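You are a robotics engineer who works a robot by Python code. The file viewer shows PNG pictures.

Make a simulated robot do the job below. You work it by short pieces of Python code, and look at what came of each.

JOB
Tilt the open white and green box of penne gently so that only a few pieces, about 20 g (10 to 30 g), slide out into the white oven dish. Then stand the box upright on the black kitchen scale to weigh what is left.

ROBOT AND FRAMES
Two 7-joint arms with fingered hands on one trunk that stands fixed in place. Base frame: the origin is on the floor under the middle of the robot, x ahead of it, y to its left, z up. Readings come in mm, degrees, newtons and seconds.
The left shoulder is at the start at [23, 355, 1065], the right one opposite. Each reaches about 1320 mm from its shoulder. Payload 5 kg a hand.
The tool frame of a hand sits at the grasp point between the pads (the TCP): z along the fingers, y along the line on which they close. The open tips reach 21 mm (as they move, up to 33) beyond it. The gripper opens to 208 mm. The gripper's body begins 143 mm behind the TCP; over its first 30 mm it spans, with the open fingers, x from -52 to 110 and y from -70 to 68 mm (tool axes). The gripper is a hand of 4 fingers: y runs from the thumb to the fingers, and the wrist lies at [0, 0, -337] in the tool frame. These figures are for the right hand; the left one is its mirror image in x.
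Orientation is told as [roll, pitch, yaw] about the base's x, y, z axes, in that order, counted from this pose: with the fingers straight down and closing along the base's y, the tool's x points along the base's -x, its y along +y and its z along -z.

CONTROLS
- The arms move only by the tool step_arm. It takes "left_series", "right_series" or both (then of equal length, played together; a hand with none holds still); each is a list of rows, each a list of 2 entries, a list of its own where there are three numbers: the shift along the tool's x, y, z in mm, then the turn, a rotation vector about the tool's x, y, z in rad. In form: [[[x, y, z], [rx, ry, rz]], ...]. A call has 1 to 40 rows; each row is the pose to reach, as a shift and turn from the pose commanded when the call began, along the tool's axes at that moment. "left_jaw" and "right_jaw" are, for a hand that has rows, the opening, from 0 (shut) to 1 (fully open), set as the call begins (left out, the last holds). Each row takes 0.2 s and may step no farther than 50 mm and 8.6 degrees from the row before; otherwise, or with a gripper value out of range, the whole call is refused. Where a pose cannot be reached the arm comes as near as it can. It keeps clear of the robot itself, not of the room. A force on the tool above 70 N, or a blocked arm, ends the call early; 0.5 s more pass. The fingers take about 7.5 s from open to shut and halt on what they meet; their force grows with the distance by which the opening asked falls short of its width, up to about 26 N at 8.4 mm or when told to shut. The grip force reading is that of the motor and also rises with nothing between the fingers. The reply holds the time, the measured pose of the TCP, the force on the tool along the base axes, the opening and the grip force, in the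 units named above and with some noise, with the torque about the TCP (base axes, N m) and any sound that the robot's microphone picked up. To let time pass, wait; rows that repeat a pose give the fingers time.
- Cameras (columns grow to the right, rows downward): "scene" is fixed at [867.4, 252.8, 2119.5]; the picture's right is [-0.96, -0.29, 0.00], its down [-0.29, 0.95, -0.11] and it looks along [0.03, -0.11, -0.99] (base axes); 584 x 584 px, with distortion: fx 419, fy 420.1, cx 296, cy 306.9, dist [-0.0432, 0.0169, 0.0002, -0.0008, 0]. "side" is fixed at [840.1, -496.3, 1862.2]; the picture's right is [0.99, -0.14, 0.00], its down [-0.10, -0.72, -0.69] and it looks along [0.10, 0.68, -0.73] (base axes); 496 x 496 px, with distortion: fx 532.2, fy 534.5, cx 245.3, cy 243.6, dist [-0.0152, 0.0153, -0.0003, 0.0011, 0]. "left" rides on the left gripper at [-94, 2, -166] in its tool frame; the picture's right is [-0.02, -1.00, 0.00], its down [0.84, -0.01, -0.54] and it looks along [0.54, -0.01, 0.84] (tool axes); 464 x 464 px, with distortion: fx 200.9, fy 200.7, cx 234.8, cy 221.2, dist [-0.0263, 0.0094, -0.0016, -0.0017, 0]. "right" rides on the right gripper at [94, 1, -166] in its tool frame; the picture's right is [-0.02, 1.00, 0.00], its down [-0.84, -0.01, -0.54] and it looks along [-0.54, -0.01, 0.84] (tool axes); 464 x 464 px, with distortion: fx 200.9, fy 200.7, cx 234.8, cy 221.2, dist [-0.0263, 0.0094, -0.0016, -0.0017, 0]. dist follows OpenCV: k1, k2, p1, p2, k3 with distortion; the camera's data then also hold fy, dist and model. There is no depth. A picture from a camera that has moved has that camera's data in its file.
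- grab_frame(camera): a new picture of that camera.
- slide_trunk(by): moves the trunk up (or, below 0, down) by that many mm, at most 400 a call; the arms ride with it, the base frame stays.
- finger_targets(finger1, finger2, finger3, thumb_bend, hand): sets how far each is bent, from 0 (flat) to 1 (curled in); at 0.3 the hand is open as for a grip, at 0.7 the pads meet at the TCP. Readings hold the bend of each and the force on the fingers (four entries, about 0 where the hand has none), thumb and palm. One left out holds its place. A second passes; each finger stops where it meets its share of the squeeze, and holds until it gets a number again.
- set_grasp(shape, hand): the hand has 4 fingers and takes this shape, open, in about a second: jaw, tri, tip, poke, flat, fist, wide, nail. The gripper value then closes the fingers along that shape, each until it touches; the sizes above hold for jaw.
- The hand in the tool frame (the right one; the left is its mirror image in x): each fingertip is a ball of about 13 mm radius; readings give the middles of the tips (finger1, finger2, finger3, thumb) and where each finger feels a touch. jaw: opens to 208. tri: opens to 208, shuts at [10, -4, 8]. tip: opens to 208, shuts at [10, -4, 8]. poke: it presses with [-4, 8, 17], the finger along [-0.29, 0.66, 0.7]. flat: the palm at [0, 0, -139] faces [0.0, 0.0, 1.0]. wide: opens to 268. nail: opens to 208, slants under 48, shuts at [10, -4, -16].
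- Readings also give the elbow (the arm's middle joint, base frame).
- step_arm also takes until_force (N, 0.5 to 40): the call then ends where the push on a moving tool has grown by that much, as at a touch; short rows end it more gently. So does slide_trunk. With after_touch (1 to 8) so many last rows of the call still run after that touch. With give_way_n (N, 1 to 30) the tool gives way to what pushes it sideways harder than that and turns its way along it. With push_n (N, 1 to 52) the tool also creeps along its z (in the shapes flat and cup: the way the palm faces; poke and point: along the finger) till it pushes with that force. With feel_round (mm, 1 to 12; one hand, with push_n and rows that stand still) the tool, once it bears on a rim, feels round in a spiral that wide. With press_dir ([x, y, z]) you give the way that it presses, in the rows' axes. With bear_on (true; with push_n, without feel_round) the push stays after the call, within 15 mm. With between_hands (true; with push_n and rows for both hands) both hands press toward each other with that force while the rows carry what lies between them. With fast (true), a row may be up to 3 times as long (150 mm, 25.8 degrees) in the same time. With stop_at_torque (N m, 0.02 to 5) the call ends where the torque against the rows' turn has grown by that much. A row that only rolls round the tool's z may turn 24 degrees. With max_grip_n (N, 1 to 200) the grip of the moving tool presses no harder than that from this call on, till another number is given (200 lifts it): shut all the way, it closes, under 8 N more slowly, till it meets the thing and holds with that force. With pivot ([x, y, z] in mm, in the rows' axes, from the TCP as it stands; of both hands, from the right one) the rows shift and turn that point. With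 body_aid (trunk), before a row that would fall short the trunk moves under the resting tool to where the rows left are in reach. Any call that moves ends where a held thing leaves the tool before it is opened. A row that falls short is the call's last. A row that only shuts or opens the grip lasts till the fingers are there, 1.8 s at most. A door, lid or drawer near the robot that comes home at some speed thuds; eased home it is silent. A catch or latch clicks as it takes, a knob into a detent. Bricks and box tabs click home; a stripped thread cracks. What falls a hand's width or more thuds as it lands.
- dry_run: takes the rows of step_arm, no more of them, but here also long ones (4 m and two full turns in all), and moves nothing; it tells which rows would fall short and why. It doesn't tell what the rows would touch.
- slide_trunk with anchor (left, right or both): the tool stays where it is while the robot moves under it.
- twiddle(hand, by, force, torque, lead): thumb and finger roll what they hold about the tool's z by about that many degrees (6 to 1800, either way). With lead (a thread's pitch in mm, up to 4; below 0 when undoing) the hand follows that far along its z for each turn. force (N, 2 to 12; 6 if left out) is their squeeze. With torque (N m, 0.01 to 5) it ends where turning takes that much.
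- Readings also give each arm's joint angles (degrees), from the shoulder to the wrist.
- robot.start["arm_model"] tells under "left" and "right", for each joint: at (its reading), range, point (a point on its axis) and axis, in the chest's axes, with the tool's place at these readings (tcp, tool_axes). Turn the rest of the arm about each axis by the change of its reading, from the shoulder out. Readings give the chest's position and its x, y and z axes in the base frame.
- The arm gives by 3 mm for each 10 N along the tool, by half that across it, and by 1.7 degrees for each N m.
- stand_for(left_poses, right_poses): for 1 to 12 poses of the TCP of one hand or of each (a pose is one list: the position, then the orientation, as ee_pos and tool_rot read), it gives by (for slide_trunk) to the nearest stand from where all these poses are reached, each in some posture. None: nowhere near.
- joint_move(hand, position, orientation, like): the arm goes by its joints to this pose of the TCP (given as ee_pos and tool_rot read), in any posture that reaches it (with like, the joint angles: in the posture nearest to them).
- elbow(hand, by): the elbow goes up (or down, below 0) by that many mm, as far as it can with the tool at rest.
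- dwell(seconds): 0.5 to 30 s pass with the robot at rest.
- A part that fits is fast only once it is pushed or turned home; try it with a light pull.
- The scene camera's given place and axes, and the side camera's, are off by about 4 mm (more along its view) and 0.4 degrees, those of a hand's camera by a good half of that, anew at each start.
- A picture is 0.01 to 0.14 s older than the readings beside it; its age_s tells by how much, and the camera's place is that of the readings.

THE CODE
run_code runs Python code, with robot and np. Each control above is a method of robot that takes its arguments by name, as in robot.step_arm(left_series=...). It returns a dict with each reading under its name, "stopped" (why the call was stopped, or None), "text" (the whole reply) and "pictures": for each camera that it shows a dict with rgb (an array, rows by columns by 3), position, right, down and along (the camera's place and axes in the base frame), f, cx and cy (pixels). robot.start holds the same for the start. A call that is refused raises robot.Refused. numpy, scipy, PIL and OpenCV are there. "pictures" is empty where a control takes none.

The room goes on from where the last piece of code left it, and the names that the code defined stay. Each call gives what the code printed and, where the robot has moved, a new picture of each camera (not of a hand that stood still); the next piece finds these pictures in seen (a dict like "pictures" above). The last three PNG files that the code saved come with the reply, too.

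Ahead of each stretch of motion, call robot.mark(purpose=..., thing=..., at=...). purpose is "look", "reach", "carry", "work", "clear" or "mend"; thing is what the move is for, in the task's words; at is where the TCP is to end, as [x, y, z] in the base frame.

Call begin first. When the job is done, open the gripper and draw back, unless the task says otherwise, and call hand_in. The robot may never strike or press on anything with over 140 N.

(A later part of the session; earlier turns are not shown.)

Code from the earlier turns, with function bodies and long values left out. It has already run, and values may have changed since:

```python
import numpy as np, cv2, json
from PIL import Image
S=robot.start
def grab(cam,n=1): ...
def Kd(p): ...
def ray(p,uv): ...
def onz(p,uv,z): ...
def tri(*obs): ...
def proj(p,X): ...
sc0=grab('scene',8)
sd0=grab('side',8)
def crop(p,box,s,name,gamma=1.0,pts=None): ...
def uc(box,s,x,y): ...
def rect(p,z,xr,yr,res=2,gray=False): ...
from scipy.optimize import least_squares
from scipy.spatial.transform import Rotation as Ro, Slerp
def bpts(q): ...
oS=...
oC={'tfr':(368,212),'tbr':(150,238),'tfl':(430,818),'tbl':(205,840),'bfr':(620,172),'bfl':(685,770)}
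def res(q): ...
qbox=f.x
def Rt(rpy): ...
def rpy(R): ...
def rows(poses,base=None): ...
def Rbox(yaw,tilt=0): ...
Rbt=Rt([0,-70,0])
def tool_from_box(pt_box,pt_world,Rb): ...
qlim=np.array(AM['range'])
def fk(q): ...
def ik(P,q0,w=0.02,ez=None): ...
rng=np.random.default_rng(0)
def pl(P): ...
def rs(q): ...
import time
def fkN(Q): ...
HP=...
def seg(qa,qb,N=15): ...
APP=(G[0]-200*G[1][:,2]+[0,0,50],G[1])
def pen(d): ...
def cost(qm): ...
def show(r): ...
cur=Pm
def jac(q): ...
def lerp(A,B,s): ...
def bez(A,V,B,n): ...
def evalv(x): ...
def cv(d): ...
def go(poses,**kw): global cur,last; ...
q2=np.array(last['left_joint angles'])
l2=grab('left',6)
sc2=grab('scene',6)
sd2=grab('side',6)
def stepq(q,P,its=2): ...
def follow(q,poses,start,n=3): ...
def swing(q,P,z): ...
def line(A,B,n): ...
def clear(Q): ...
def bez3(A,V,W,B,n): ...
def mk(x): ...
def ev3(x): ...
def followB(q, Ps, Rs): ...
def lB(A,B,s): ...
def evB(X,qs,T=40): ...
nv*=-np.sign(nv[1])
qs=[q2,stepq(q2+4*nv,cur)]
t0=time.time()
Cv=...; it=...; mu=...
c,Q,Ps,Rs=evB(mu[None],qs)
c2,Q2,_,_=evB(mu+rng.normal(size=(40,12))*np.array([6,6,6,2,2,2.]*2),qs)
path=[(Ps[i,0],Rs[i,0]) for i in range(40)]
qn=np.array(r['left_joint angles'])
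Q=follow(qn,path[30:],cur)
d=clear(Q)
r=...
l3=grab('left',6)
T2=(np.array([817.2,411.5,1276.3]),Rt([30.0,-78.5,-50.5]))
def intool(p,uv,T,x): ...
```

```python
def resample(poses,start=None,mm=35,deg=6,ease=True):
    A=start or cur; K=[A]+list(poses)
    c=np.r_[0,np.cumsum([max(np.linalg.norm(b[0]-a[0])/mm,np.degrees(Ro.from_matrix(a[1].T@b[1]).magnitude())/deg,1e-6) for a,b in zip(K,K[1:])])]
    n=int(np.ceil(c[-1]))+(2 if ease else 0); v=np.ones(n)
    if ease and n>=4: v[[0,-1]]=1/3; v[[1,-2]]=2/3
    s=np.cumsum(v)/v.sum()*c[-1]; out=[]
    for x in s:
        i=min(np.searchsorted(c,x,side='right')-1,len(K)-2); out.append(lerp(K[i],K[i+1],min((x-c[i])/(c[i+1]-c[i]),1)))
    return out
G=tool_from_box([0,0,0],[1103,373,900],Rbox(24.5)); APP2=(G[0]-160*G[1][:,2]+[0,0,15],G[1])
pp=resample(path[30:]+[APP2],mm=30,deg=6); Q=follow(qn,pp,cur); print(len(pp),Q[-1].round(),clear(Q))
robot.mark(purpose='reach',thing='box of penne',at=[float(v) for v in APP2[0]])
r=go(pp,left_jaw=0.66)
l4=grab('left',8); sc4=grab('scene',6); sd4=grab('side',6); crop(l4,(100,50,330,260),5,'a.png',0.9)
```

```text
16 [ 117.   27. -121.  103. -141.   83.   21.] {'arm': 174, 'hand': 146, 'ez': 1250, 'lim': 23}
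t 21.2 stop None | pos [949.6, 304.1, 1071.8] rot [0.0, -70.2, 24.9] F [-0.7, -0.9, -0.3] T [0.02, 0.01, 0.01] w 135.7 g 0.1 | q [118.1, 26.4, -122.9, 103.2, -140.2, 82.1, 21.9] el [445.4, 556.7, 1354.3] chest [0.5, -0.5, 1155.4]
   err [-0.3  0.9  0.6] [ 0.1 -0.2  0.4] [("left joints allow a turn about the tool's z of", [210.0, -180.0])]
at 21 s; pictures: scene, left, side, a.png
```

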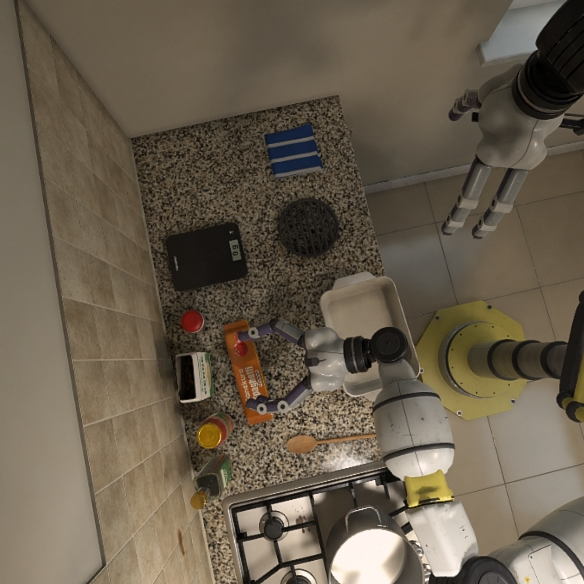

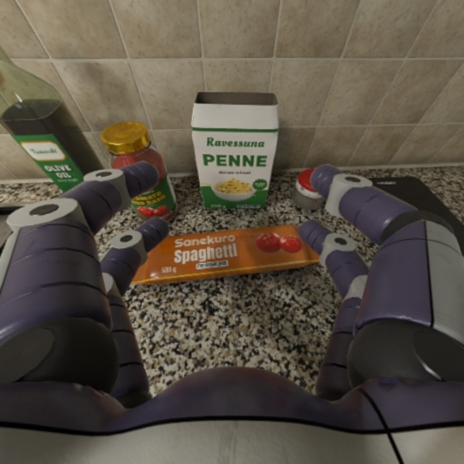

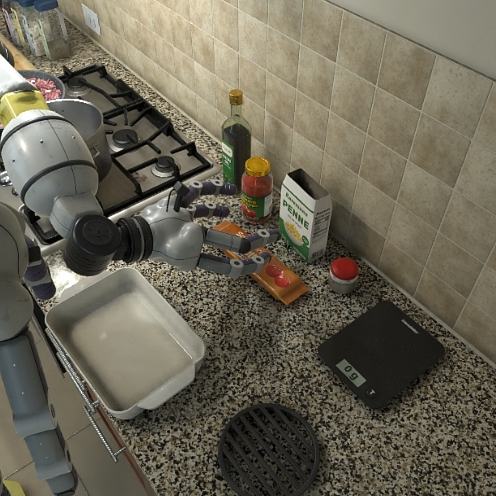

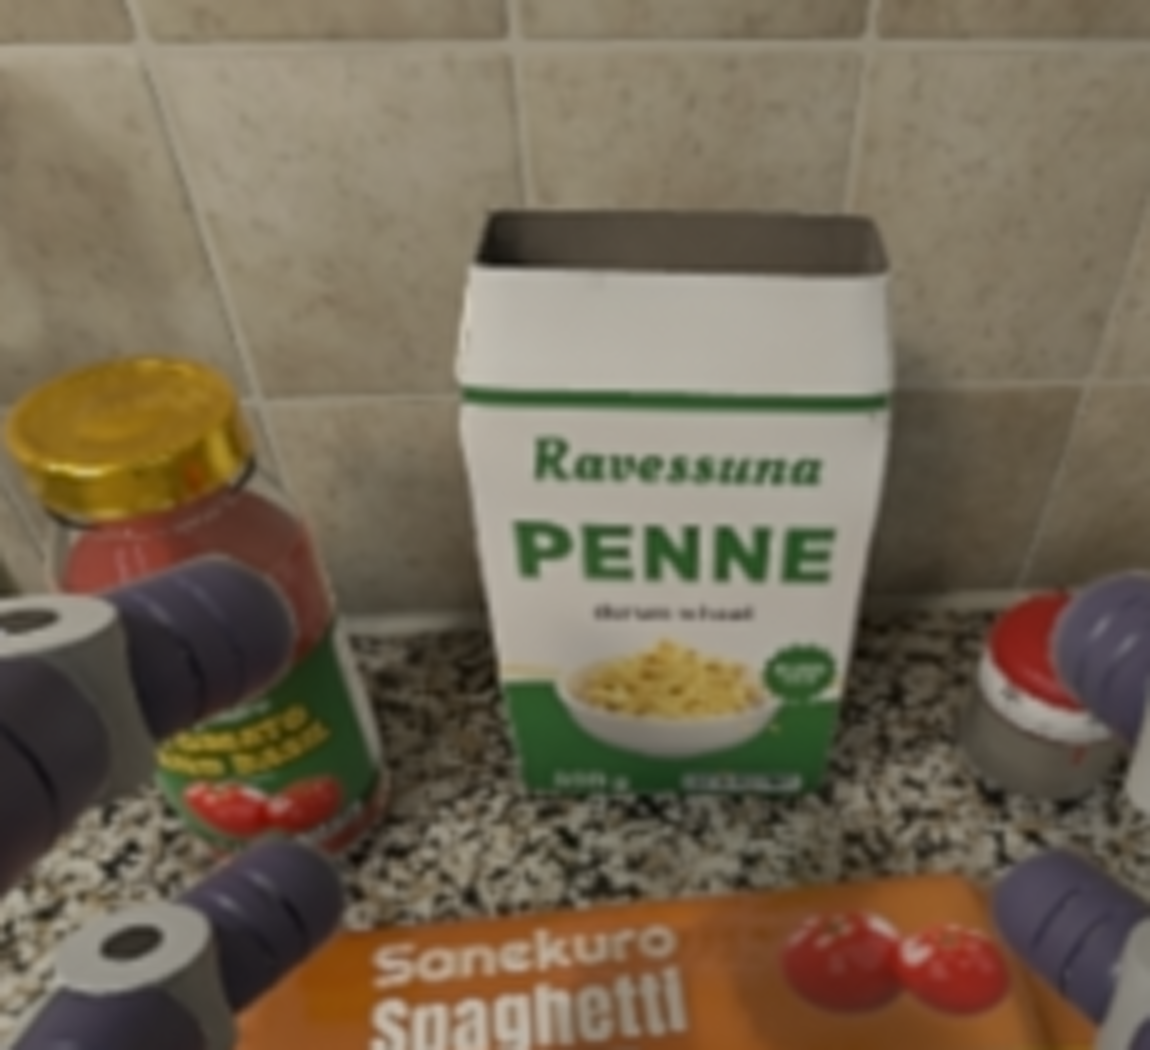

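```python
print(last['left_fingertips'])
T4=(np.array(last['left_ee_pos']),Rt(last['left_tool_rot']))
o4={'tfl':(471,265),'tfr':(888,274),'tbl':(488,210),'tbr':(877,217),'bfl':(524,791),'bfr':(821,795),'gl':(461,395),'gr':(890,405),'jar':(124,413)}
o3={'tfl':(594,239),'tfr':(913,304),'tbl':(526,103),'tbr':(860,200),'bfl':(338,638),'gl':(530,329),'gr':(882,379)}
o2={'tfl':(611,199),'tfr':(706,142),'tbl':(586,183),'tbr':(679,128),'bfl':(650,356),'jar':(533,305),'salt':(764,198)}
oS2=dict(oS);oC2=dict(oC)
views=[(l4,{k:uc((100,50),5,*v) for k,v in o4.items()},1.5,.25),(l3,{k:uc((0,70),6,*v) for k,v in o3.items()},2,.3),(l2,{k:uc((0,140),3,*v) for k,v in o2.items()},2,.3),
 (sd0,{**{k:uc((270,160),10,*v) for k,v in oS.items()},'jar':uc((225,145),10,327,195),'salt':uc((220,140),6,748,765)},4,.4),
 (sc0,{**{k:uc((165,340),14,*v) for k,v in oC.items()},'jar':uc((170,340),5,194,481),'salt':uc((150,290),6,252,187),'t1':uc((170,340),5,447,697),'t2':uc((170,340),5,727,322)},4,.4)]
def adj(p,d):
    q=dict(p);M=Ro.from_rotvec(np.radians(d[3:])).as_matrix(); q['position']=np.array(p['position'])+d[:3]
    for k in('right','down','along'): q[k]=M@np.array(p[k])
    return q
def res(x):
    P=bpts(x[:9]);P['gl']=P['bfl']+[0,0,x[9]];P['gr']=P['bfr']+[0,0,x[9]];P['jar']=x[10:13];P['salt']=x[13:16]
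    P={k:v+[0,0,x[16]] for k,v in P.items()}; P['t1']=T2[0]+T2[1]@[-29,86.7,10];P['t2']=T2[0]+T2[1]@[-29,-86.7,10];o=[x[16]/5]
    for i,(p,ob,sp,sr) in enumerate(views):
        d=x[17+6*i:23+6*i];c=adj(p,d);o+=list(d[:3]/sp)+list(d[3:]/sr)
        for k,v in ob.items(): o+=list((proj(c,P[k])[0]-v)/0.5)
    return o
f=least_squares(res,np.r_[qbox,160,1014,500,1070,1172,248,956,0,np.zeros(30)]); x=f.x; print(x[:17].round(1),np.std(f.fun)); print(x[17:].reshape(5,6).round(1))
print('sd',np.sqrt(np.diag(np.linalg.inv(f.jac.T@f.jac)))[:17].round(1))
dSD,dSC=x[35:41],x[41:47]; BX=x[:9].copy(); print('jar in box frame',Rbox(x[2]).T@(x[10:13]-[x[0],x[1],900]))
print([intool(l4,uc((100,50),5,*a),T4,xx) for a,xx in [((28,622),-45),((131,942),13)]],[intool(l4,a,T4,xx) for a,xx in [((353,179),-45),((44,209),-45),((340,241),13)]])
for s in (1,4,4):
    r=robot.dwell(seconds=s); print(s,r['left_wrist_force'],r['left_torque'],r['right_wrist_force'],[(k,v) for k,v in r.items() if k not in S])
print(r['text'])
```

```text
[[-29.1, 80.1, 8.9], [29.4, 80.7, 9.5], [29.2, -80.3, 8.4], [-28.6, -81.1, 9.2]]
[1100.6  372.1   24.4  117.1   49.7  193.   104.9   37.4  164.2  162.2
 1009.   493.5 1060.8 1164.4  237.   958.4   13.1] 0.718370039272792
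[[ 0.6 -0.7 -1.4 -0.1  0.2 -0.1]
 [-1.5 -0.   0.7  0.   0.1 -0.3]
 [-0.3 -0.8 -0.7  0.1  0.1  0. ]
 [-0.2 -0.6 -1.9  0.1  0.1 -0. ]
 [-2.8 -3.3  2.1 -0.5  0.1  0.2]]
sd [1.3 1.1 0.3 0.7 0.9 1.1 0.6 0.6 1.3 1.1 1.4 1.4 1.4 1.8 1.6 1.9 2.3]
jar in box frame [-33.28791075 148.42641438 160.82835563]
[array([-45. ,  92.6, -27.7]), array([ 13. ,  94.6, -26.4])] [array([-45. , -83.3, -31.5]), array([-45. ,  95. , -79.4]), array([ 13. , -92.8, -28.1])]
1 [0.3, -0.2, -0.1] [0.04, -0.01, -0.01] [-0.7, 0.0, -0.3] [('left_mean force', [-0.01, -0.13, 0.0]), ('right_mean force', [-0.43, 0.09, -0.01])]
4 [-0.3, -0.7, 0.2] [0.05, 0.01, 0.01] [-0.5, 0.2, 0.4] [('left_mean force', [0.04, -0.11, -0.01]), ('right_mean force', [-0.07, -0.04, 0.0])]
4 [-0.5, 0.6, 0.2] [-0.01, 0.01, -0.02] [-0.4, -0.3, 0.3] [('left_mean force', [-0.04, 0.06, -0.05]), ('right_mean force', [-0.14, -0.06, -0.12])]
t: 30.2
left_ee_pos: [949.6, 304.1, 1071.4]
left_tool_rot: [-0.2, -70.1, 24.8]
left_wrist_force: [-0.5, 0.6, 0.2]
left_mean force: [-0.04, 0.06, -0.05]
left_torque: [-0.01, 0.01, -0.02]
left_width: 135.7
left_grasp_force: 0.0
left_shape: jaw
left_bend: [0.44, 0.44, 0.44, 0.44]
left_finger forces: [0.0, 0.0, 0.1, 0.1, 0.0, 0.0]
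left_fingertips: [[-29.1, 80.1, 8.9], [29.4, 80.7, 9.5], [29.2, -80.3, 8.4], [-28.6, -81.1, 9.2]]
left_joint angles: [118.1, 26.5, -122.9, 103.3, -140.2, 82.0, 21.8]
left_elbow: [445.5, 558.3, 1355.7]
right_ee_pos: [647.8, -186.9, 1368.4]
right_tool_rot: [0.0, 0.0, 10.6]
right_wrist_force: [-0.4, -0.3, 0.3]
right_mean force: [-0.14, -0.06, -0.12]
right_torque: [0.01, -0.02, 0.05]
right_width: 208.1
right_grasp_force: 0.1
right_shape: jaw
right_bend: [0.3, 0.3, 0.3, 0.3]
right_finger forces: [0.0, 0.0, 0.1, 0.0, 0.1, 0.2]
right_fingertips: [[29.7, 116.6, 8.3], [-29.5, 115.9, 9.0], [-29.0, -116.2, 8.9], [29.4, -117.4, 8.5]]
right_joint angles: [132.9, 21.4, -92.8, 68.5, 124.5, -115.3, -46.4]
right_elbow: [380.4, -506.5, 1485.4]
trunk travel left (down, up): [-533.0, 88.0]
chest position: [0.7, -0.4, 1155.4]
chest axes: [[1.0, 0.0, -0.0024], [0.0, 1.0, 0.0], [0.0024, 0.0, 1.0]]
at 30 s; pictures: scene, side
```

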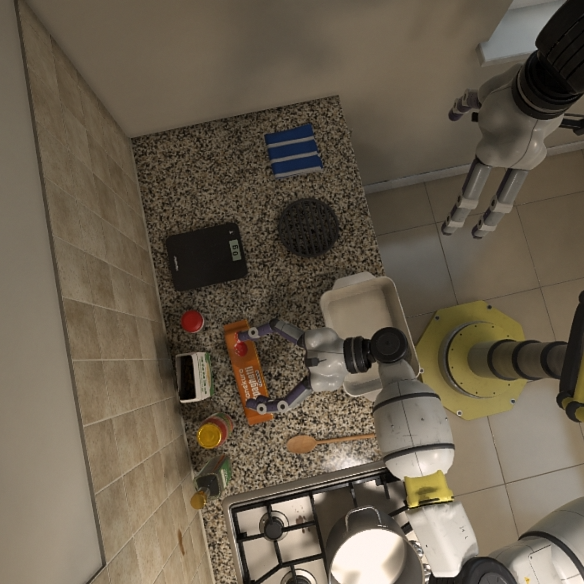

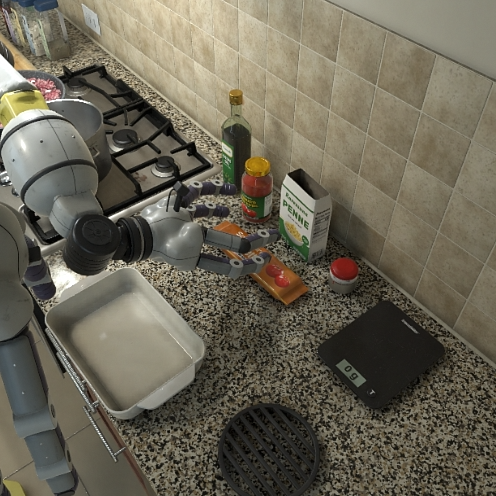

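```python
pbt=np.array([0,0,95.])-9*Rbt[:,2]; LIP=np.array([0,-52.5,193.])
Rb0=Rbox(24.4); B0=np.array([1100.6,372.1,913.5])
G=tool_from_box([0,0,0],B0+Rb0@[1,-2.8,0],Rbox(24.2))
robot.mark(purpose='reach',thing='box of penne',at=[float(v) for v in G[0]])
P1=(G[0]-90*G[1][:,2],G[1])
r=go(resample([P1],mm=18),left_jaw=0.635)
l5=grab('left',4)
Pb={k:v+[0,0,13.1] for k,v in bpts(BX).items()}
crop(l5,(100,20,340,260),4,'a.png',0.9,pts=proj(l5,list(Pb.values())))
r=go(resample([G],mm=5),until_force=5); print(r['left_finger forces'],r['left_fingertips'])
sc5=grab('scene',4);crop(sc5,(160,320,300,460),7,'b.png',0.8)
```

```text
t 32.0 stop None | pos [1017.6, 330.8, 1043.0] rot [0.1, -70.1, 24.2] F [-0.6, -0.6, -0.2] T [0.04, 0.0, 0.01] w 131.0 g 0.1 | q [114.1, 25.7, -124.3, 93.7, -142.7, 74.7, 19.4] el [461.3, 549.3, 1329.5] chest [0.6, 0.2, 1156.6]
   err [-0.2 -1.   0.6] [ 0.1 -0.1  0.1] [("left joints allow a turn about the tool's z of", [200.0, -180.0])]
t 36.2 stop None | pos [1094.6, 365.9, 1011.4] rot [0.2, -70.0, 24.1] F [1.0, 0.2, 1.4] T [0.04, -0.03, 0.04] w 131.1 g 0.0 | q [109.2, 23.9, -125.1, 80.8, -144.1, 65.8, 16.3] el [480.5, 534.0, 1295.5] chest [0.7, 0.2, 1156.6]
   err [-0.4 -0.6 -0.2] [0.1 0.  0.1] [("left joints allow a turn about the tool's z of", [200.0, -180.0])]
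[0.0, 0.1, 0.1, 0.0, 0.0, 0.0] [[-28.6, 78.0, 8.6], [28.9, 77.6, 8.7], [29.7, -77.8, 8.0], [-29.1, -78.7, 8.2]]
at 36 s; pictures: scene, left, side, a.png, b.png
```

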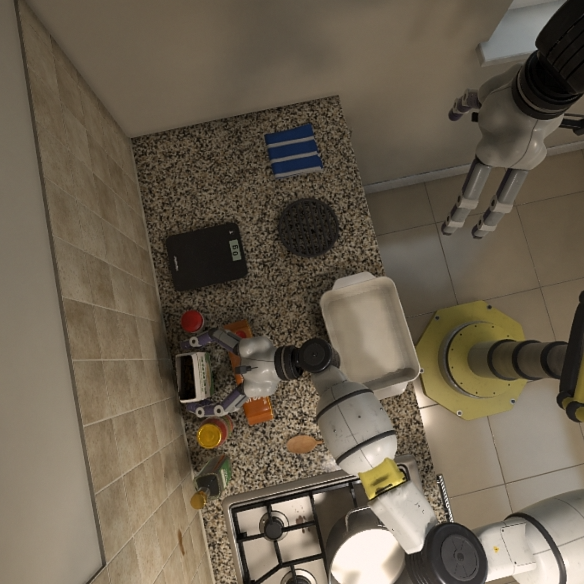

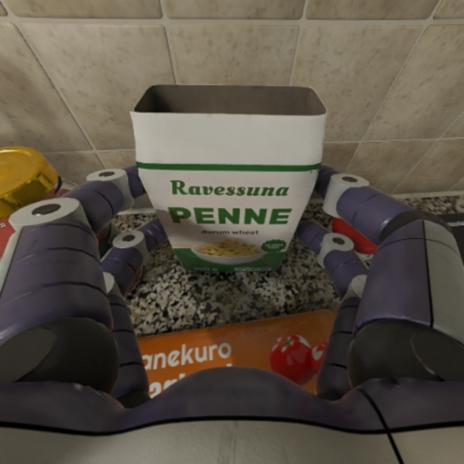

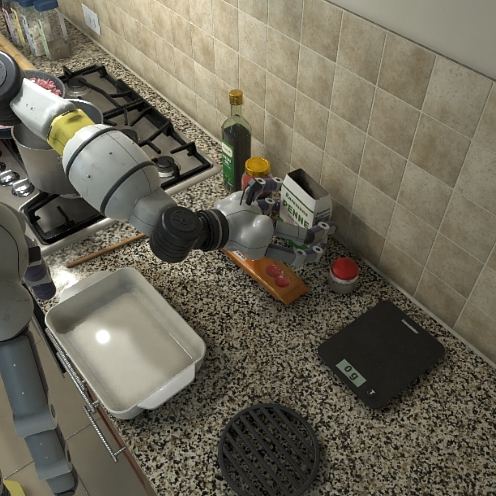

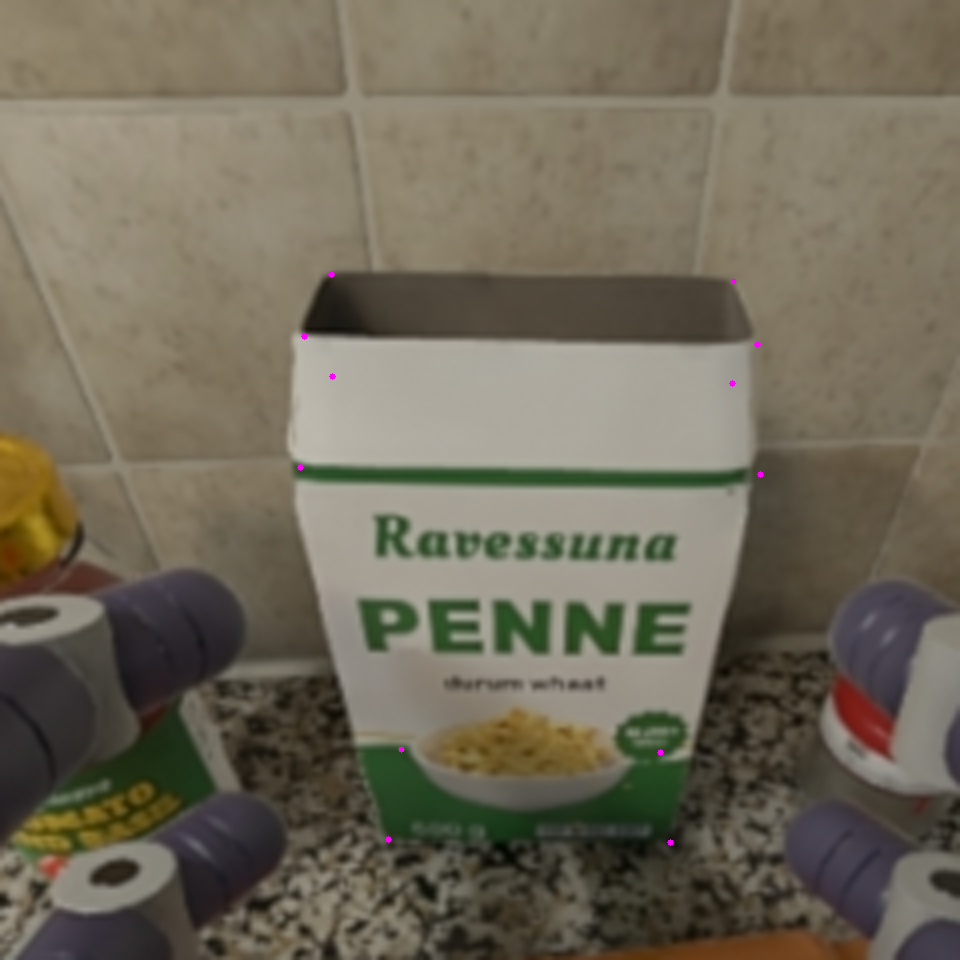

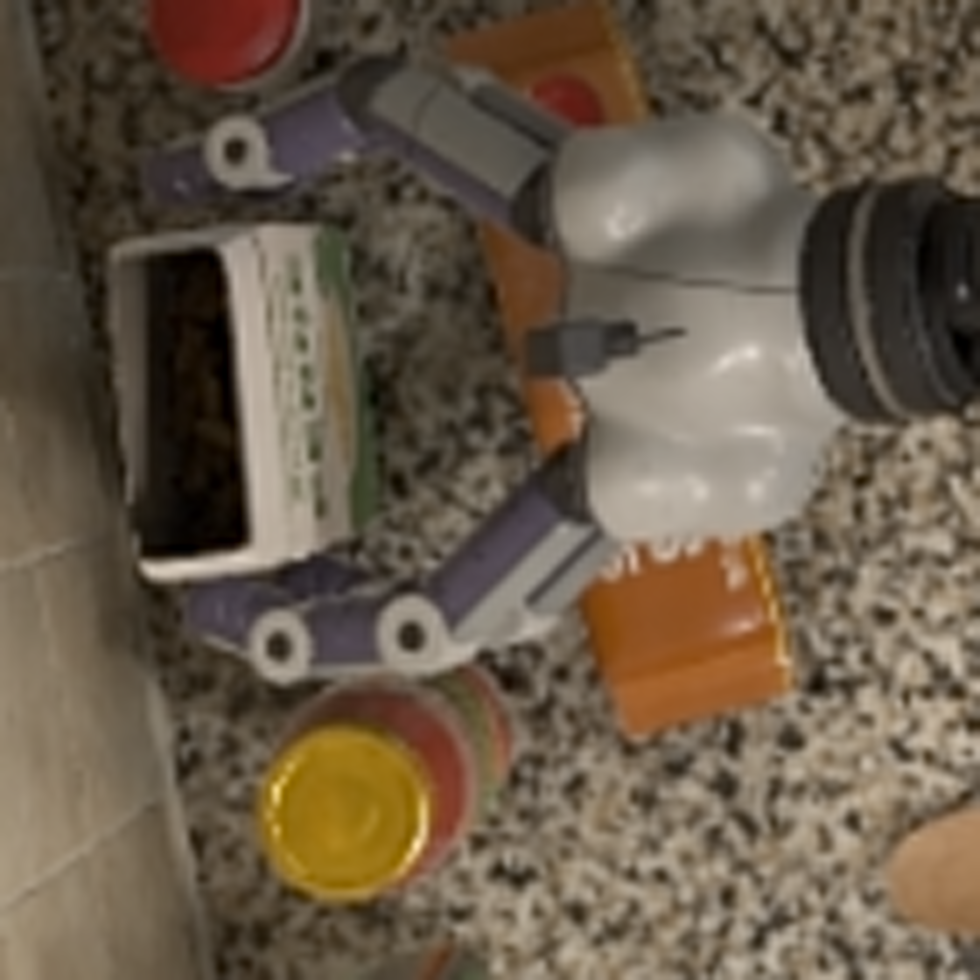

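```python
G2=(G[0]+Rb0@[0,2.5,0],G[1])
r=go(line(cur,G2,3)+[G2]*3,left_jaw=0.0,max_grip_n=14); print(r['text'])
```

```text
t 38.6 stop None | pos [1094.4, 368.0, 1011.3] rot [0.1, -70.0, 24.1] F [0.3, -0.7, 0.1] T [0.01, 0.05, 0.0] w 111.8 g 13.8 | q [109.3, 24.1, -125.1, 81.0, -144.2, 65.6, 16.3] el [477.2, 536.6, 1292.8] chest [0.7, 0.2, 1156.6]
   err [ 0.5 -0.8 -0.3] [ 0.  0. -0.] [('left_mean force', [0.31, -0.54, -0.14]), ('left_touch', [[-30.3, 62.7, 8.0], [28.5, 62.4, 8.3], [30.2, -57.3, 8.3], [-29.3, -57.1, 7.9]]), ('right_mean force', [-0.25, -0.1, -0.18]), ("left joints allow a turn about the tool's z of", [200.0, -180.0])]
t: 38.6
left_ee_pos: [1094.4, 368.0, 1011.3]
left_tool_rot: [0.1, -70.0, 24.1]
left_wrist_force: [0.3, -0.7, 0.1]
left_mean force: [0.31, -0.54, -0.14]
left_torque: [0.01, 0.05, 0.0]
left_width: 111.8
left_grasp_force: 13.8
left_shape: jaw
left_bend: [0.47, 0.47, 0.49, 0.49]
left_finger forces: [10.6, 10.5, 11.1, 0.1, 10.1, 0.1]
left_fingertips: [[-29.1, 73.7, 7.5], [29.3, 72.2, 7.6], [29.2, -66.7, 7.7], [-28.7, -67.5, 8.0]]
left_touch: [[-30.3, 62.7, 8.0], [28.5, 62.4, 8.3], [30.2, -57.3, 8.3], [-29.3, -57.1, 7.9]]
left_joint angles: [109.3, 24.1, -125.1, 81.0, -144.2, 65.6, 16.3]
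left_elbow: [477.2, 536.6, 1292.8]
right_ee_pos: [647.8, -187.0, 1368.4]
right_tool_rot: [0.0, 0.0, 10.6]
right_wrist_force: [-0.1, 0.6, -0.1]
right_mean force: [-0.25, -0.1, -0.18]
right_torque: [0.02, -0.01, -0.01]
right_width: 208.1
right_grasp_force: 0.1
right_shape: jaw
right_bend: [0.3, 0.3, 0.3, 0.3]
right_finger forces: [0.0, 0.0, 0.0, 0.1, 0.0, 0.0]
right_fingertips: [[29.7, 116.6, 8.3], [-29.5, 115.9, 9.0], [-29.0, -116.2, 8.9], [29.4, -117.4, 8.5]]
right_joint angles: [132.9, 21.4, -92.8, 68.7, 124.5, -115.3, -46.4]
right_elbow: [378.7, -505.4, 1484.3]
left joints allow a turn about the tool's z of: [200.0, -180.0]
trunk travel left (down, up): [-533.0, 88.0]
chest position: [0.7, 0.2, 1156.6]
chest axes: [[1.0, 0.0, -0.0023], [0.0, 1.0, 0.0], [0.0023, 0.0, 1.0]]
at 39 s; pictures: scene, left, side
```

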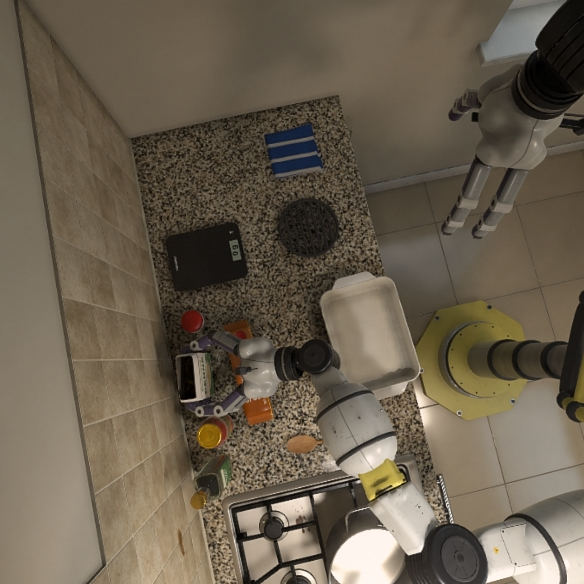

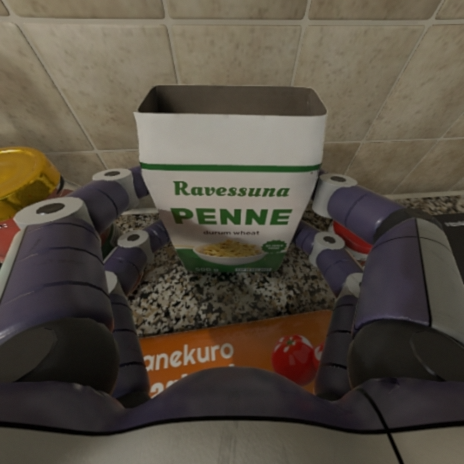

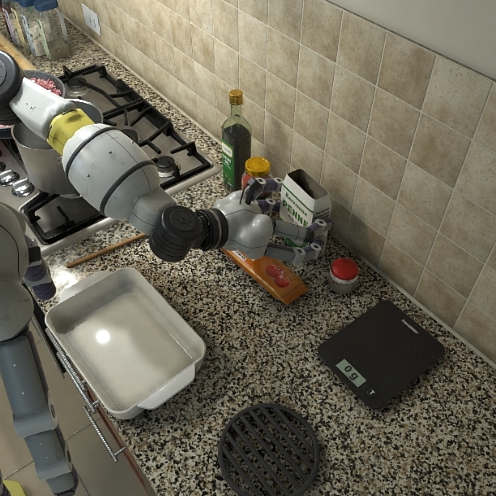

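```python
lG=seen['left']
SC=adj(sc0,dSC);SD=adj(sd0,dSD)
for xr,yr in [((860,980),(130,250)),((820,890),(290,400)),((1030,1130),(100,180))]:
    v=[(np.corrcoef(rect(SC,z,xr,yr,1,True).ravel(),rect(SD,z,xr,yr,1,True).ravel())[0,1].round(2),z) for z in range(900,925)];print(max(v))
A=(150,200);B=(30,250)
for n,a,b in [('disp1',(316,165),(1009,393)),('disp3',(365,238),(917,347)),('T',(326,129),(1025,427)),('logo',(104,254),(1141,230)),('handle root',(729,357),(495,340))]:
    print(n,tri((SC,uc(A,4,*a)),(SD,uc(B,3,*b))))
scl=np.array([onz(SC,uc(A,4,*a),928) for a in [(62,150),(345,86),(393,304),(105,368)]]);dsh=np.array([onz(SC,uc(A,4,*a),975) for a in [(673,380),(963,293),(1090,708),(785,796)]])
print(scl.round(),scl.mean(0),dsh.round(),dsh.mean(0))
SD4=adj(sd4,dSD); crop(sd4,(30,250,230,430),5,'a.png',pts=proj(SD4,[dsh[i]*(1-u)+dsh[(i+1)%4]*u for i in range(4) for u in np.linspace(0,1,8)]))
pbt=np.array([0,-2.7,95.])-8*Rbt[:,2]; LIP=np.array([0,-54,193.]); qn=np.array(last['left_joint angles'])
def pour(t,psi,L,z=None):
    z=np.interp(t,[0,30,60,80,95,130],[1215,1160,1085,1045,1024,1024]) if z is None else z
    return tool_from_box(LIP,[L[0],L[1],z],Rbox(psi,t))
for psi,L in [(0,(692,145)),(6,(692,145)),(12,(692,145)),(6,(700,125))]:
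    pp=[(cur[0]+[-8,-14,45],cur[1]),tool_from_box([0,0,0],[950,290,1010],Rbox(18))]+[pour(t,psi,L) for t in (50,70,90,105,125)]
    Q=follow(qn,pp,cur,10); print(psi,L,clear(Q),robot.dry_run(left_series=rows(pp))['text'][:22])
    for q in Q[2:]: print('    ',q.round(),fk(q)[2][3].round(),fk(q)[2][5].round())
```

```text
(np.float64(0.6), 915)
(np.float64(0.77), 917)
(np.float64(0.64), 913)
disp1 (array([1145.6,  -16.1,  928. ]), [2.1, 2.1])
disp3 (array([1094.8,   25.1,  928.4]), [1.7, 1.7])
T (array([1146.6,  -43. ,  932.4]), [1.6, 1.6])
logo (array([1273.3,   92.2,  929. ]), [1.1, 1.1])
handle root (array([819.3,  39.9, 978.8]), [1.2, 1.2])
[[1330.   27.  928.]
 [1146.  -79.  928.]
 [1062.   65.  928.]
 [1247.  171.  928.]] [1196.17751335   46.00172582  928.        ] [[853.  66. 975.]
 [677. -53. 975.]
 [517. 197. 975.]
 [699. 314. 975.]] [686.32581506 131.27845546 975.        ]
0 (692, 145) {'arm': 175, 'hand': 191, 'ez': 1317, 'lim': 0} every row is in reach

     [ 136.   20. -132.  141. -138.   97.   -3.] [ 379.  506. 1486.] [ 368.  163. 1162.]
     [ 136.   11. -138.  140. -137.  102.  -12.] [ 393.  426. 1497.] [ 368.  144. 1120.]
     [ 136.    1. -142.  138. -136.  106.  -22.] [ 397.  342. 1500.] [ 368.  125. 1082.]
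     [ 138.   -5. -144.  137. -134.  107.  -31.] [ 384.  286. 1507.] [ 368.  112. 1068.]
     [ 140.  -14. -147.  135. -133.  107.  -44.] [ 359.  216. 1512.] [ 368.   99. 1054.]
6 (692, 145) {'arm': 175, 'hand': 183, 'ez': 1317, 'lim': 3} every row is in reach

     [ 134.   16. -129.  139. -131.  102.   -0.] [ 393.  472. 1485.] [ 368.  129. 1162.]
     [ 135.    8. -135.  137. -129.  106.  -10.] [ 401.  398. 1492.] [ 370.  110. 1120.]
     [ 135.   -1. -139.  135. -127.  108.  -21.] [ 402.  321. 1493.] [ 372.   91. 1082.]
     [ 137.   -7. -141.  134. -126.  109.  -32.] [ 388.  270. 1499.] [ 373.   79. 1068.]
     [ 139.  -15. -144.  132. -125.  109.  -47.] [ 361.  206. 1505.] [ 374.   65. 1054.]
12 (692, 145) {'arm': 175, 'hand': 179, 'ez': 1317, 'lim': 3} left hand would fall s
     [ 133.   13. -127.  136. -124.  107.    2.] [ 405.  442. 1480.] [ 371.   95. 1162.]
     [ 133.    5. -132.  134. -122.  110.   -9.] [ 410.  374. 1484.] [ 375.   76. 1120.]
     [ 133.   -3. -136.  132. -120.  112.  -22.] [ 408.  305. 1483.] [ 379.   58. 1082.]
     [ 135.   -8. -139.  130. -119.  112.  -33.] [ 394.  259. 1489.] [ 382.   46. 1068.]
     [ 138.  -15. -142.  128. -119.  111.  -49.] [ 369.  201. 1495.] [ 384.   33. 1054.]
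6 (700, 125) {'arm': 175, 'hand': 204, 'ez': 1317, 'lim': 4} every row is in reach

     [ 134.   14. -128.  137. -130.  102.   -0.] [ 399.  454. 1483.] [ 376.  109. 1162.]
     [ 134.    6. -133.  135. -128.  105.  -11.] [ 405.  381. 1490.] [ 378.   90. 1120.]
     [ 135.   -3. -138.  133. -126.  108.  -22.] [ 402.  306. 1491.] [ 380.   71. 1082.]
     [ 136.   -8. -140.  131. -125.  108.  -33.] [ 387.  257. 1497.] [ 381.   59. 1068.]
     [ 139.  -16. -143.  130. -124.  108.  -48.] [ 359.  194. 1502.] [ 382.   45. 1054.]
at 39 s; pictures: scene, side, a.png
```

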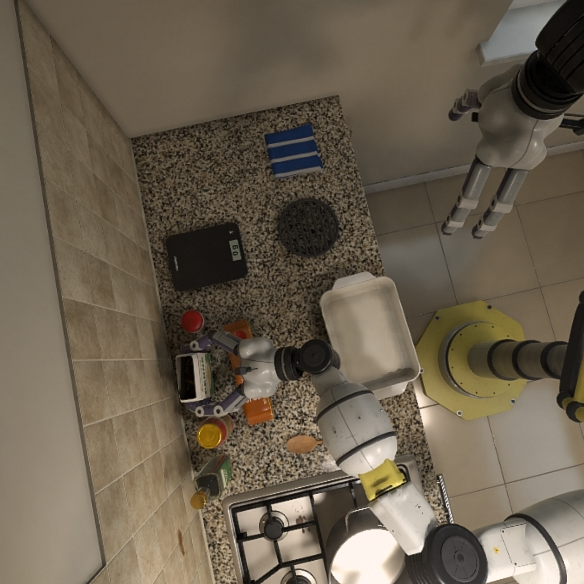

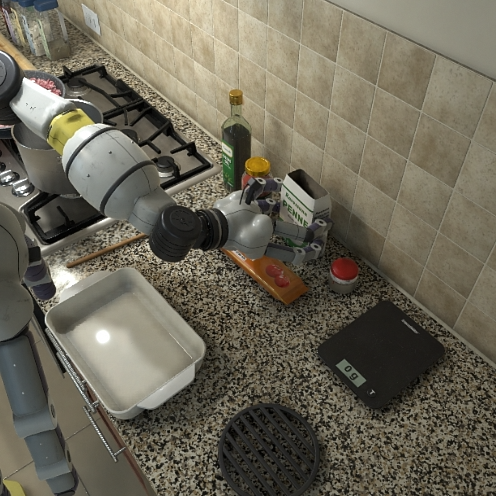

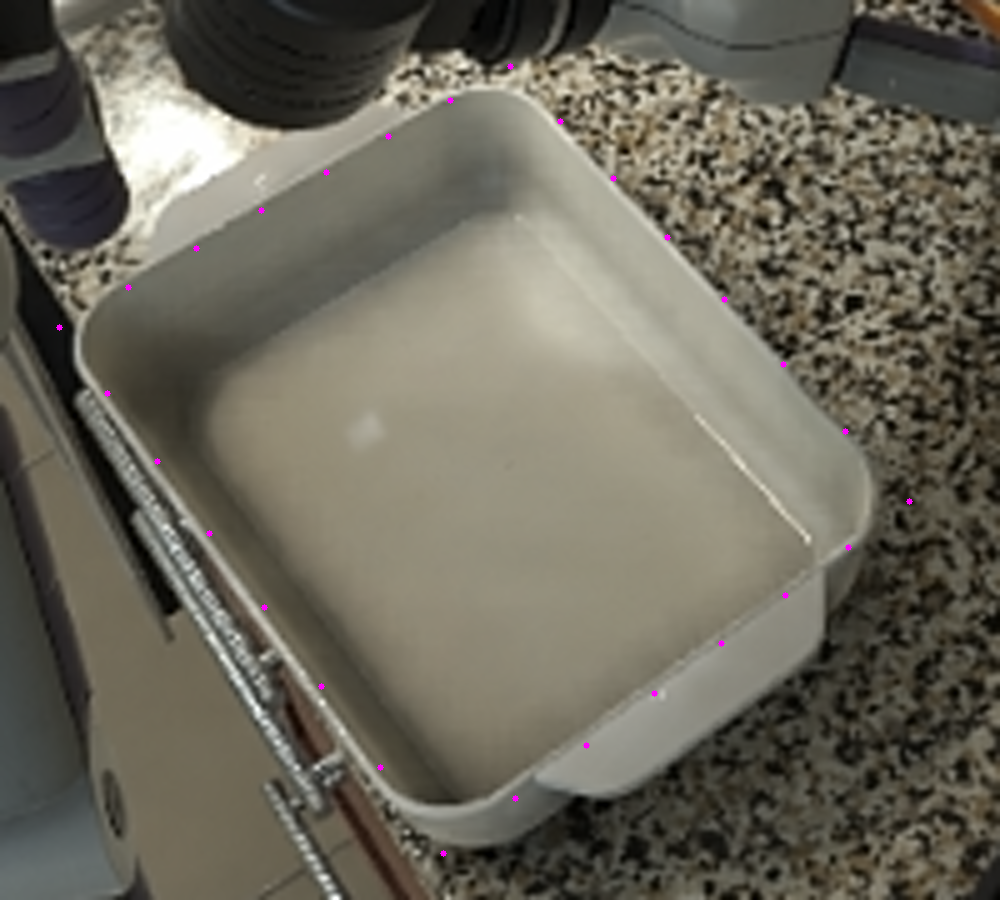

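```python
HPT=np.array([[x,y,z] for x in(-44,44) for y,z in[(-110,-79),(-100,-27),(-81,8)]]+[[x,-74,z] for x in(-56,56) for z in(-143,-200)]+[[-112,-15,-166]],float)
LOW=np.vstack([pbt+HPT@Rbt.T,[[0,-60,0],[0,60,0],[0,-60,164],[0,-54,193]]])-LIP
PSI=5;LXY=np.array([692,152.])
def lipz(t): return 992-min((LOW@Rbox(0,t).T)[:,2].min(),-28)
def pr(t,db=0,dz=0):
    P=tool_from_box(LIP,[LXY[0],LXY[1],lipz(t)+dz],Rbox(PSI,t)); return (P[0]+db*Rbox(PSI,t)[:,2],P[1])
print([(t,round(lipz(t))) for t in range(40,131,10)])
up=(cur[0]+[-2,-5,30],cur[1])
pp=[up]+bez3(up,(cur[0]+[-10,-25,130],cur[1]),tool_from_box([0,0,0],[800,270,1040],Rbox(10,5)),pr(50,0,8),20)
pp=resample(pp,mm=24,deg=4); Q=follow(qn,pp,cur,2); print(len(pp),clear(Q),Q[-1].round())
print([int(min((P[0]+(LOW+LIP-pbt)@(P[1]@Rbt.T).T)[:,2])) for P in pp])
robot.mark(purpose='carry',thing='box of penne',at=[float(v) for v in pp[-1][0]])
r=go(pp); print(r['left_finger forces'],r['left_touch'])
def weigh(s):
    r=robot.dwell(seconds=s); print('t',r['t'],'dwell',s,r['left_mean force'],'right',r['right_mean force'],r['left_torque']); return r['left_mean force'][2]
W0=[weigh(30)]
sd=grab('side',12); sc=grab('scene',6); crop(sd,(60,150,230,330),6,'a.png',0.55)
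```

```text
[(40, 1144), (50, 1121), (60, 1098), (70, 1085), (80, 1069), (90, 1051), (100, 1045), (110, 1038), (120, 1029), (130, 1026)]
25 {'arm': 150, 'hand': 180, 'ez': 1296, 'lim': 4} [ 137.   19. -129.  140. -131.  100.   -2.]
[921, 937, 959, 977, 990, 999, 1006, 1011, 1014, 1017, 1018, 1018, 1018, 1017, 1015, 1013, 1011, 1008, 1006, 1004, 1002, 1001, 1000, 1000, 1000]
t 44.0 stop None | pos [675.2, 257.3, 1107.2] rot [73.9, -37.1, -59.6] F [0.2, -0.1, -2.2] T [-0.04, 0.02, 0.06] w 111.7 g 14.4 | q [137.1, 18.6, -129.7, 139.8, -131.0, 99.7, -2.2] el [375.7, 489.3, 1497.3] chest [0.7, 0.1, 1156.3]
   err [-0.1  0.4  0.5] [ 0.   0.1 -0.1] [('left_touch', [[-28.5, 63.5, 8.2], [28.8, 62.2, 7.9], [30.1, -56.9, 7.9], [-28.4, -57.2, 8.5]]), ("left joints allow a turn about the tool's z of", [190.0, -190.0])]
[10.2, 10.1, 11.6, 0.0, 10.5, 0.0] [[-28.5, 63.5, 8.2], [28.8, 62.2, 7.9], [30.1, -56.9, 7.9], [-28.4, -57.2, 8.5]]
t 74.0 dwell 30 [0.04, 0.02, -2.1] right [-0.03, 0.01, -0.01] [-0.07, -0.01, 0.01]
at 74 s; pictures: scene, left, side, a.png
```

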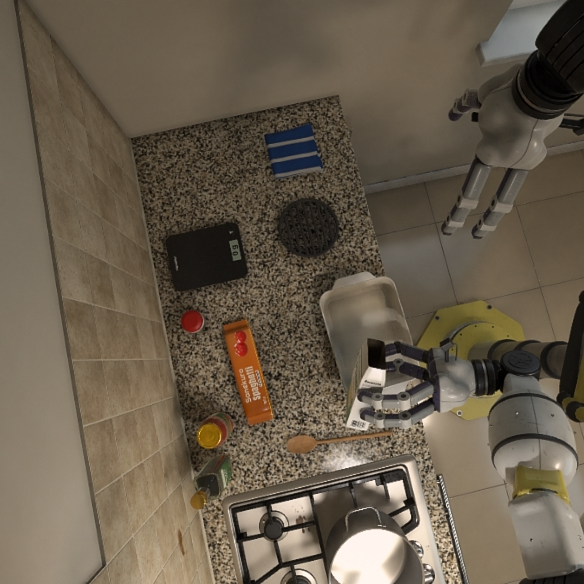

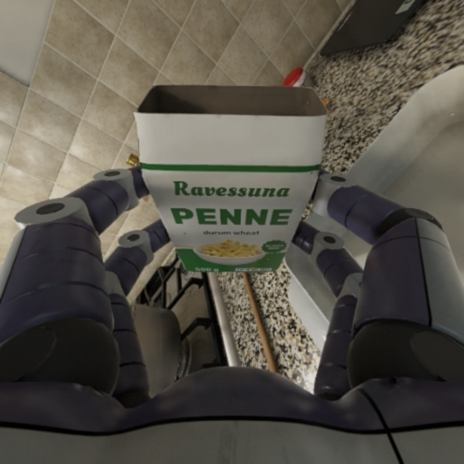

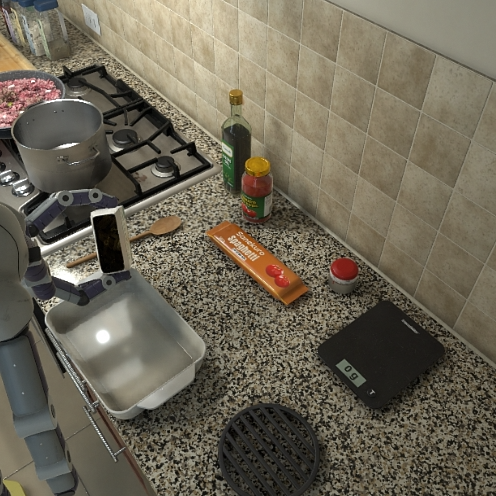

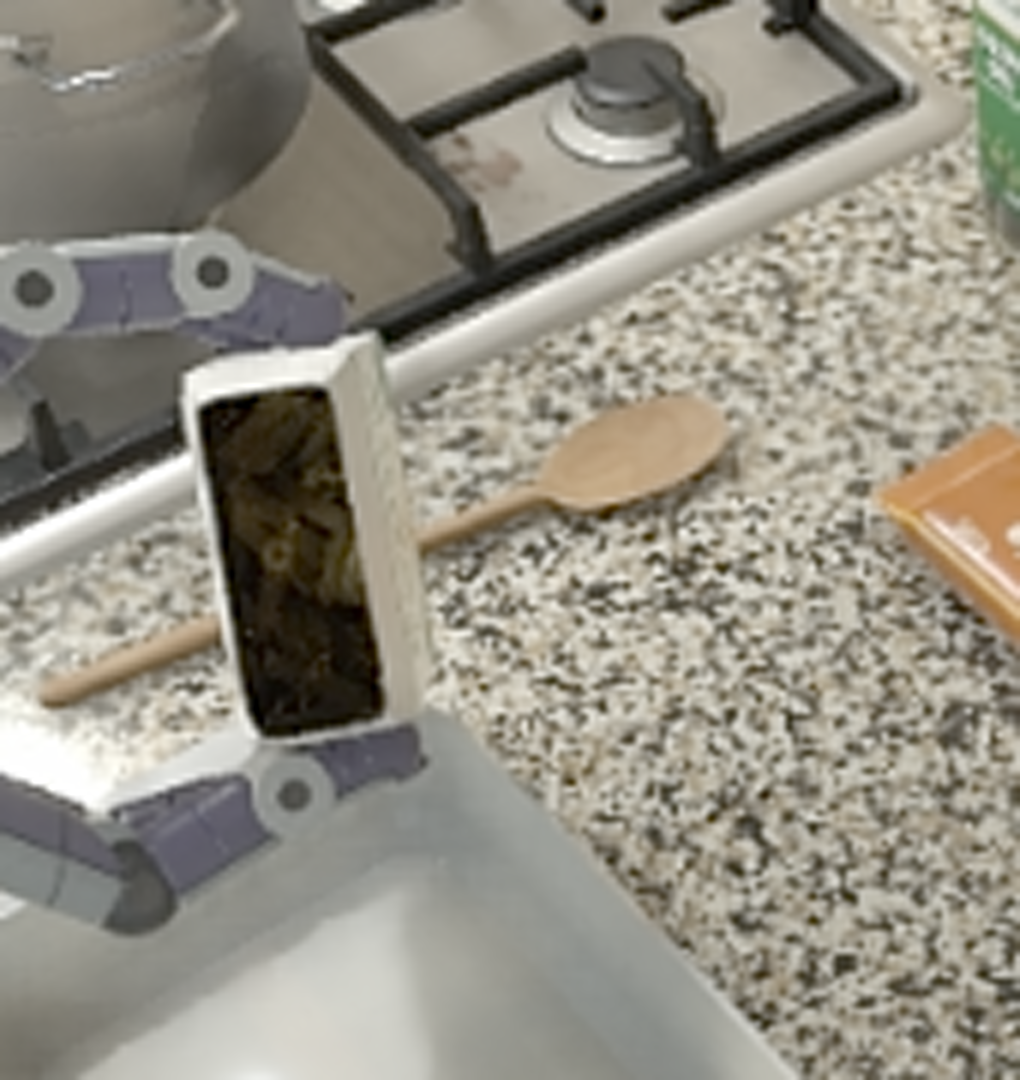

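```python
tilt=50;hist=[]
def look(n=10):
    global sd,sc,lf
    sd=grab('side',n); sc=grab('scene',4); lf=grab('left',2)
    u,v=proj(adj(sd,dSD),cur[0]+cur[1]@Rbt.T@(np.array([0,0,193.])-pbt))[0].astype(int)
    m=sd['avg'][v-36:v+36,u-22:u+22]; m=cv2.resize((255*np.clip(m/140,0,1)**0.5).astype(np.float32),None,fx=7,fy=7,interpolation=cv2.INTER_CUBIC).clip(0,255).astype(np.uint8).copy()
    cv2.putText(m,str(tilt),(5,25),0,.8,(255,0,0),2); hist.append(m)
    Image.fromarray(np.hstack(hist[-4:])).save('a.png')
    crop(sd,(35,225,215,425),5,'b.png',0.75)
look()
def tiltto(t,rate=1.0):
    global tilt
    n=max(2,int(np.ceil(abs(t-tilt)/rate))+1); v=np.ones(n); v[[0,-1]]=.5; ts=tilt+(t-tilt)*np.cumsum(v)/v.sum(); off=cur[0]-pr(tilt)[0]
    pp=[(pr(a)[0]+off*(1-(i+1)/n),pr(a)[1]) for i,a in enumerate(ts)]
    robot.mark(purpose='work',thing='box of penne',at=[float(v) for v in pp[-1][0]])
    r=go(pp); tilt=t; return r
r=tiltto(75,1.5); look()
```

```text
t 78.1 stop None | pos [676.7, 257.0, 1100.6] rot [84.7, -14.1, -64.3] F [-0.3, 0.3, -2.6] T [-0.05, 0.01, 0.01] w 111.5 g 13.7 | q [137.3, 7.8, -135.8, 137.9, -129.6, 104.7, -14.9] el [386.7, 397.1, 1509.7] chest [0.8, 0.1, 1156.3]
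   err [ 1.4  0.8 -1.4] [-0.  0.  0.] [('left_touch', [[-30.0, 62.0, 8.1], [28.8, 61.5, 7.8], [30.1, -57.4, 7.0], [-28.4, -56.9, 8.4]]), ("left joints allow a turn about the tool's z of", [170.0, -190.0])]
at 78 s; pictures: scene, left, side, a.png, b.png
```

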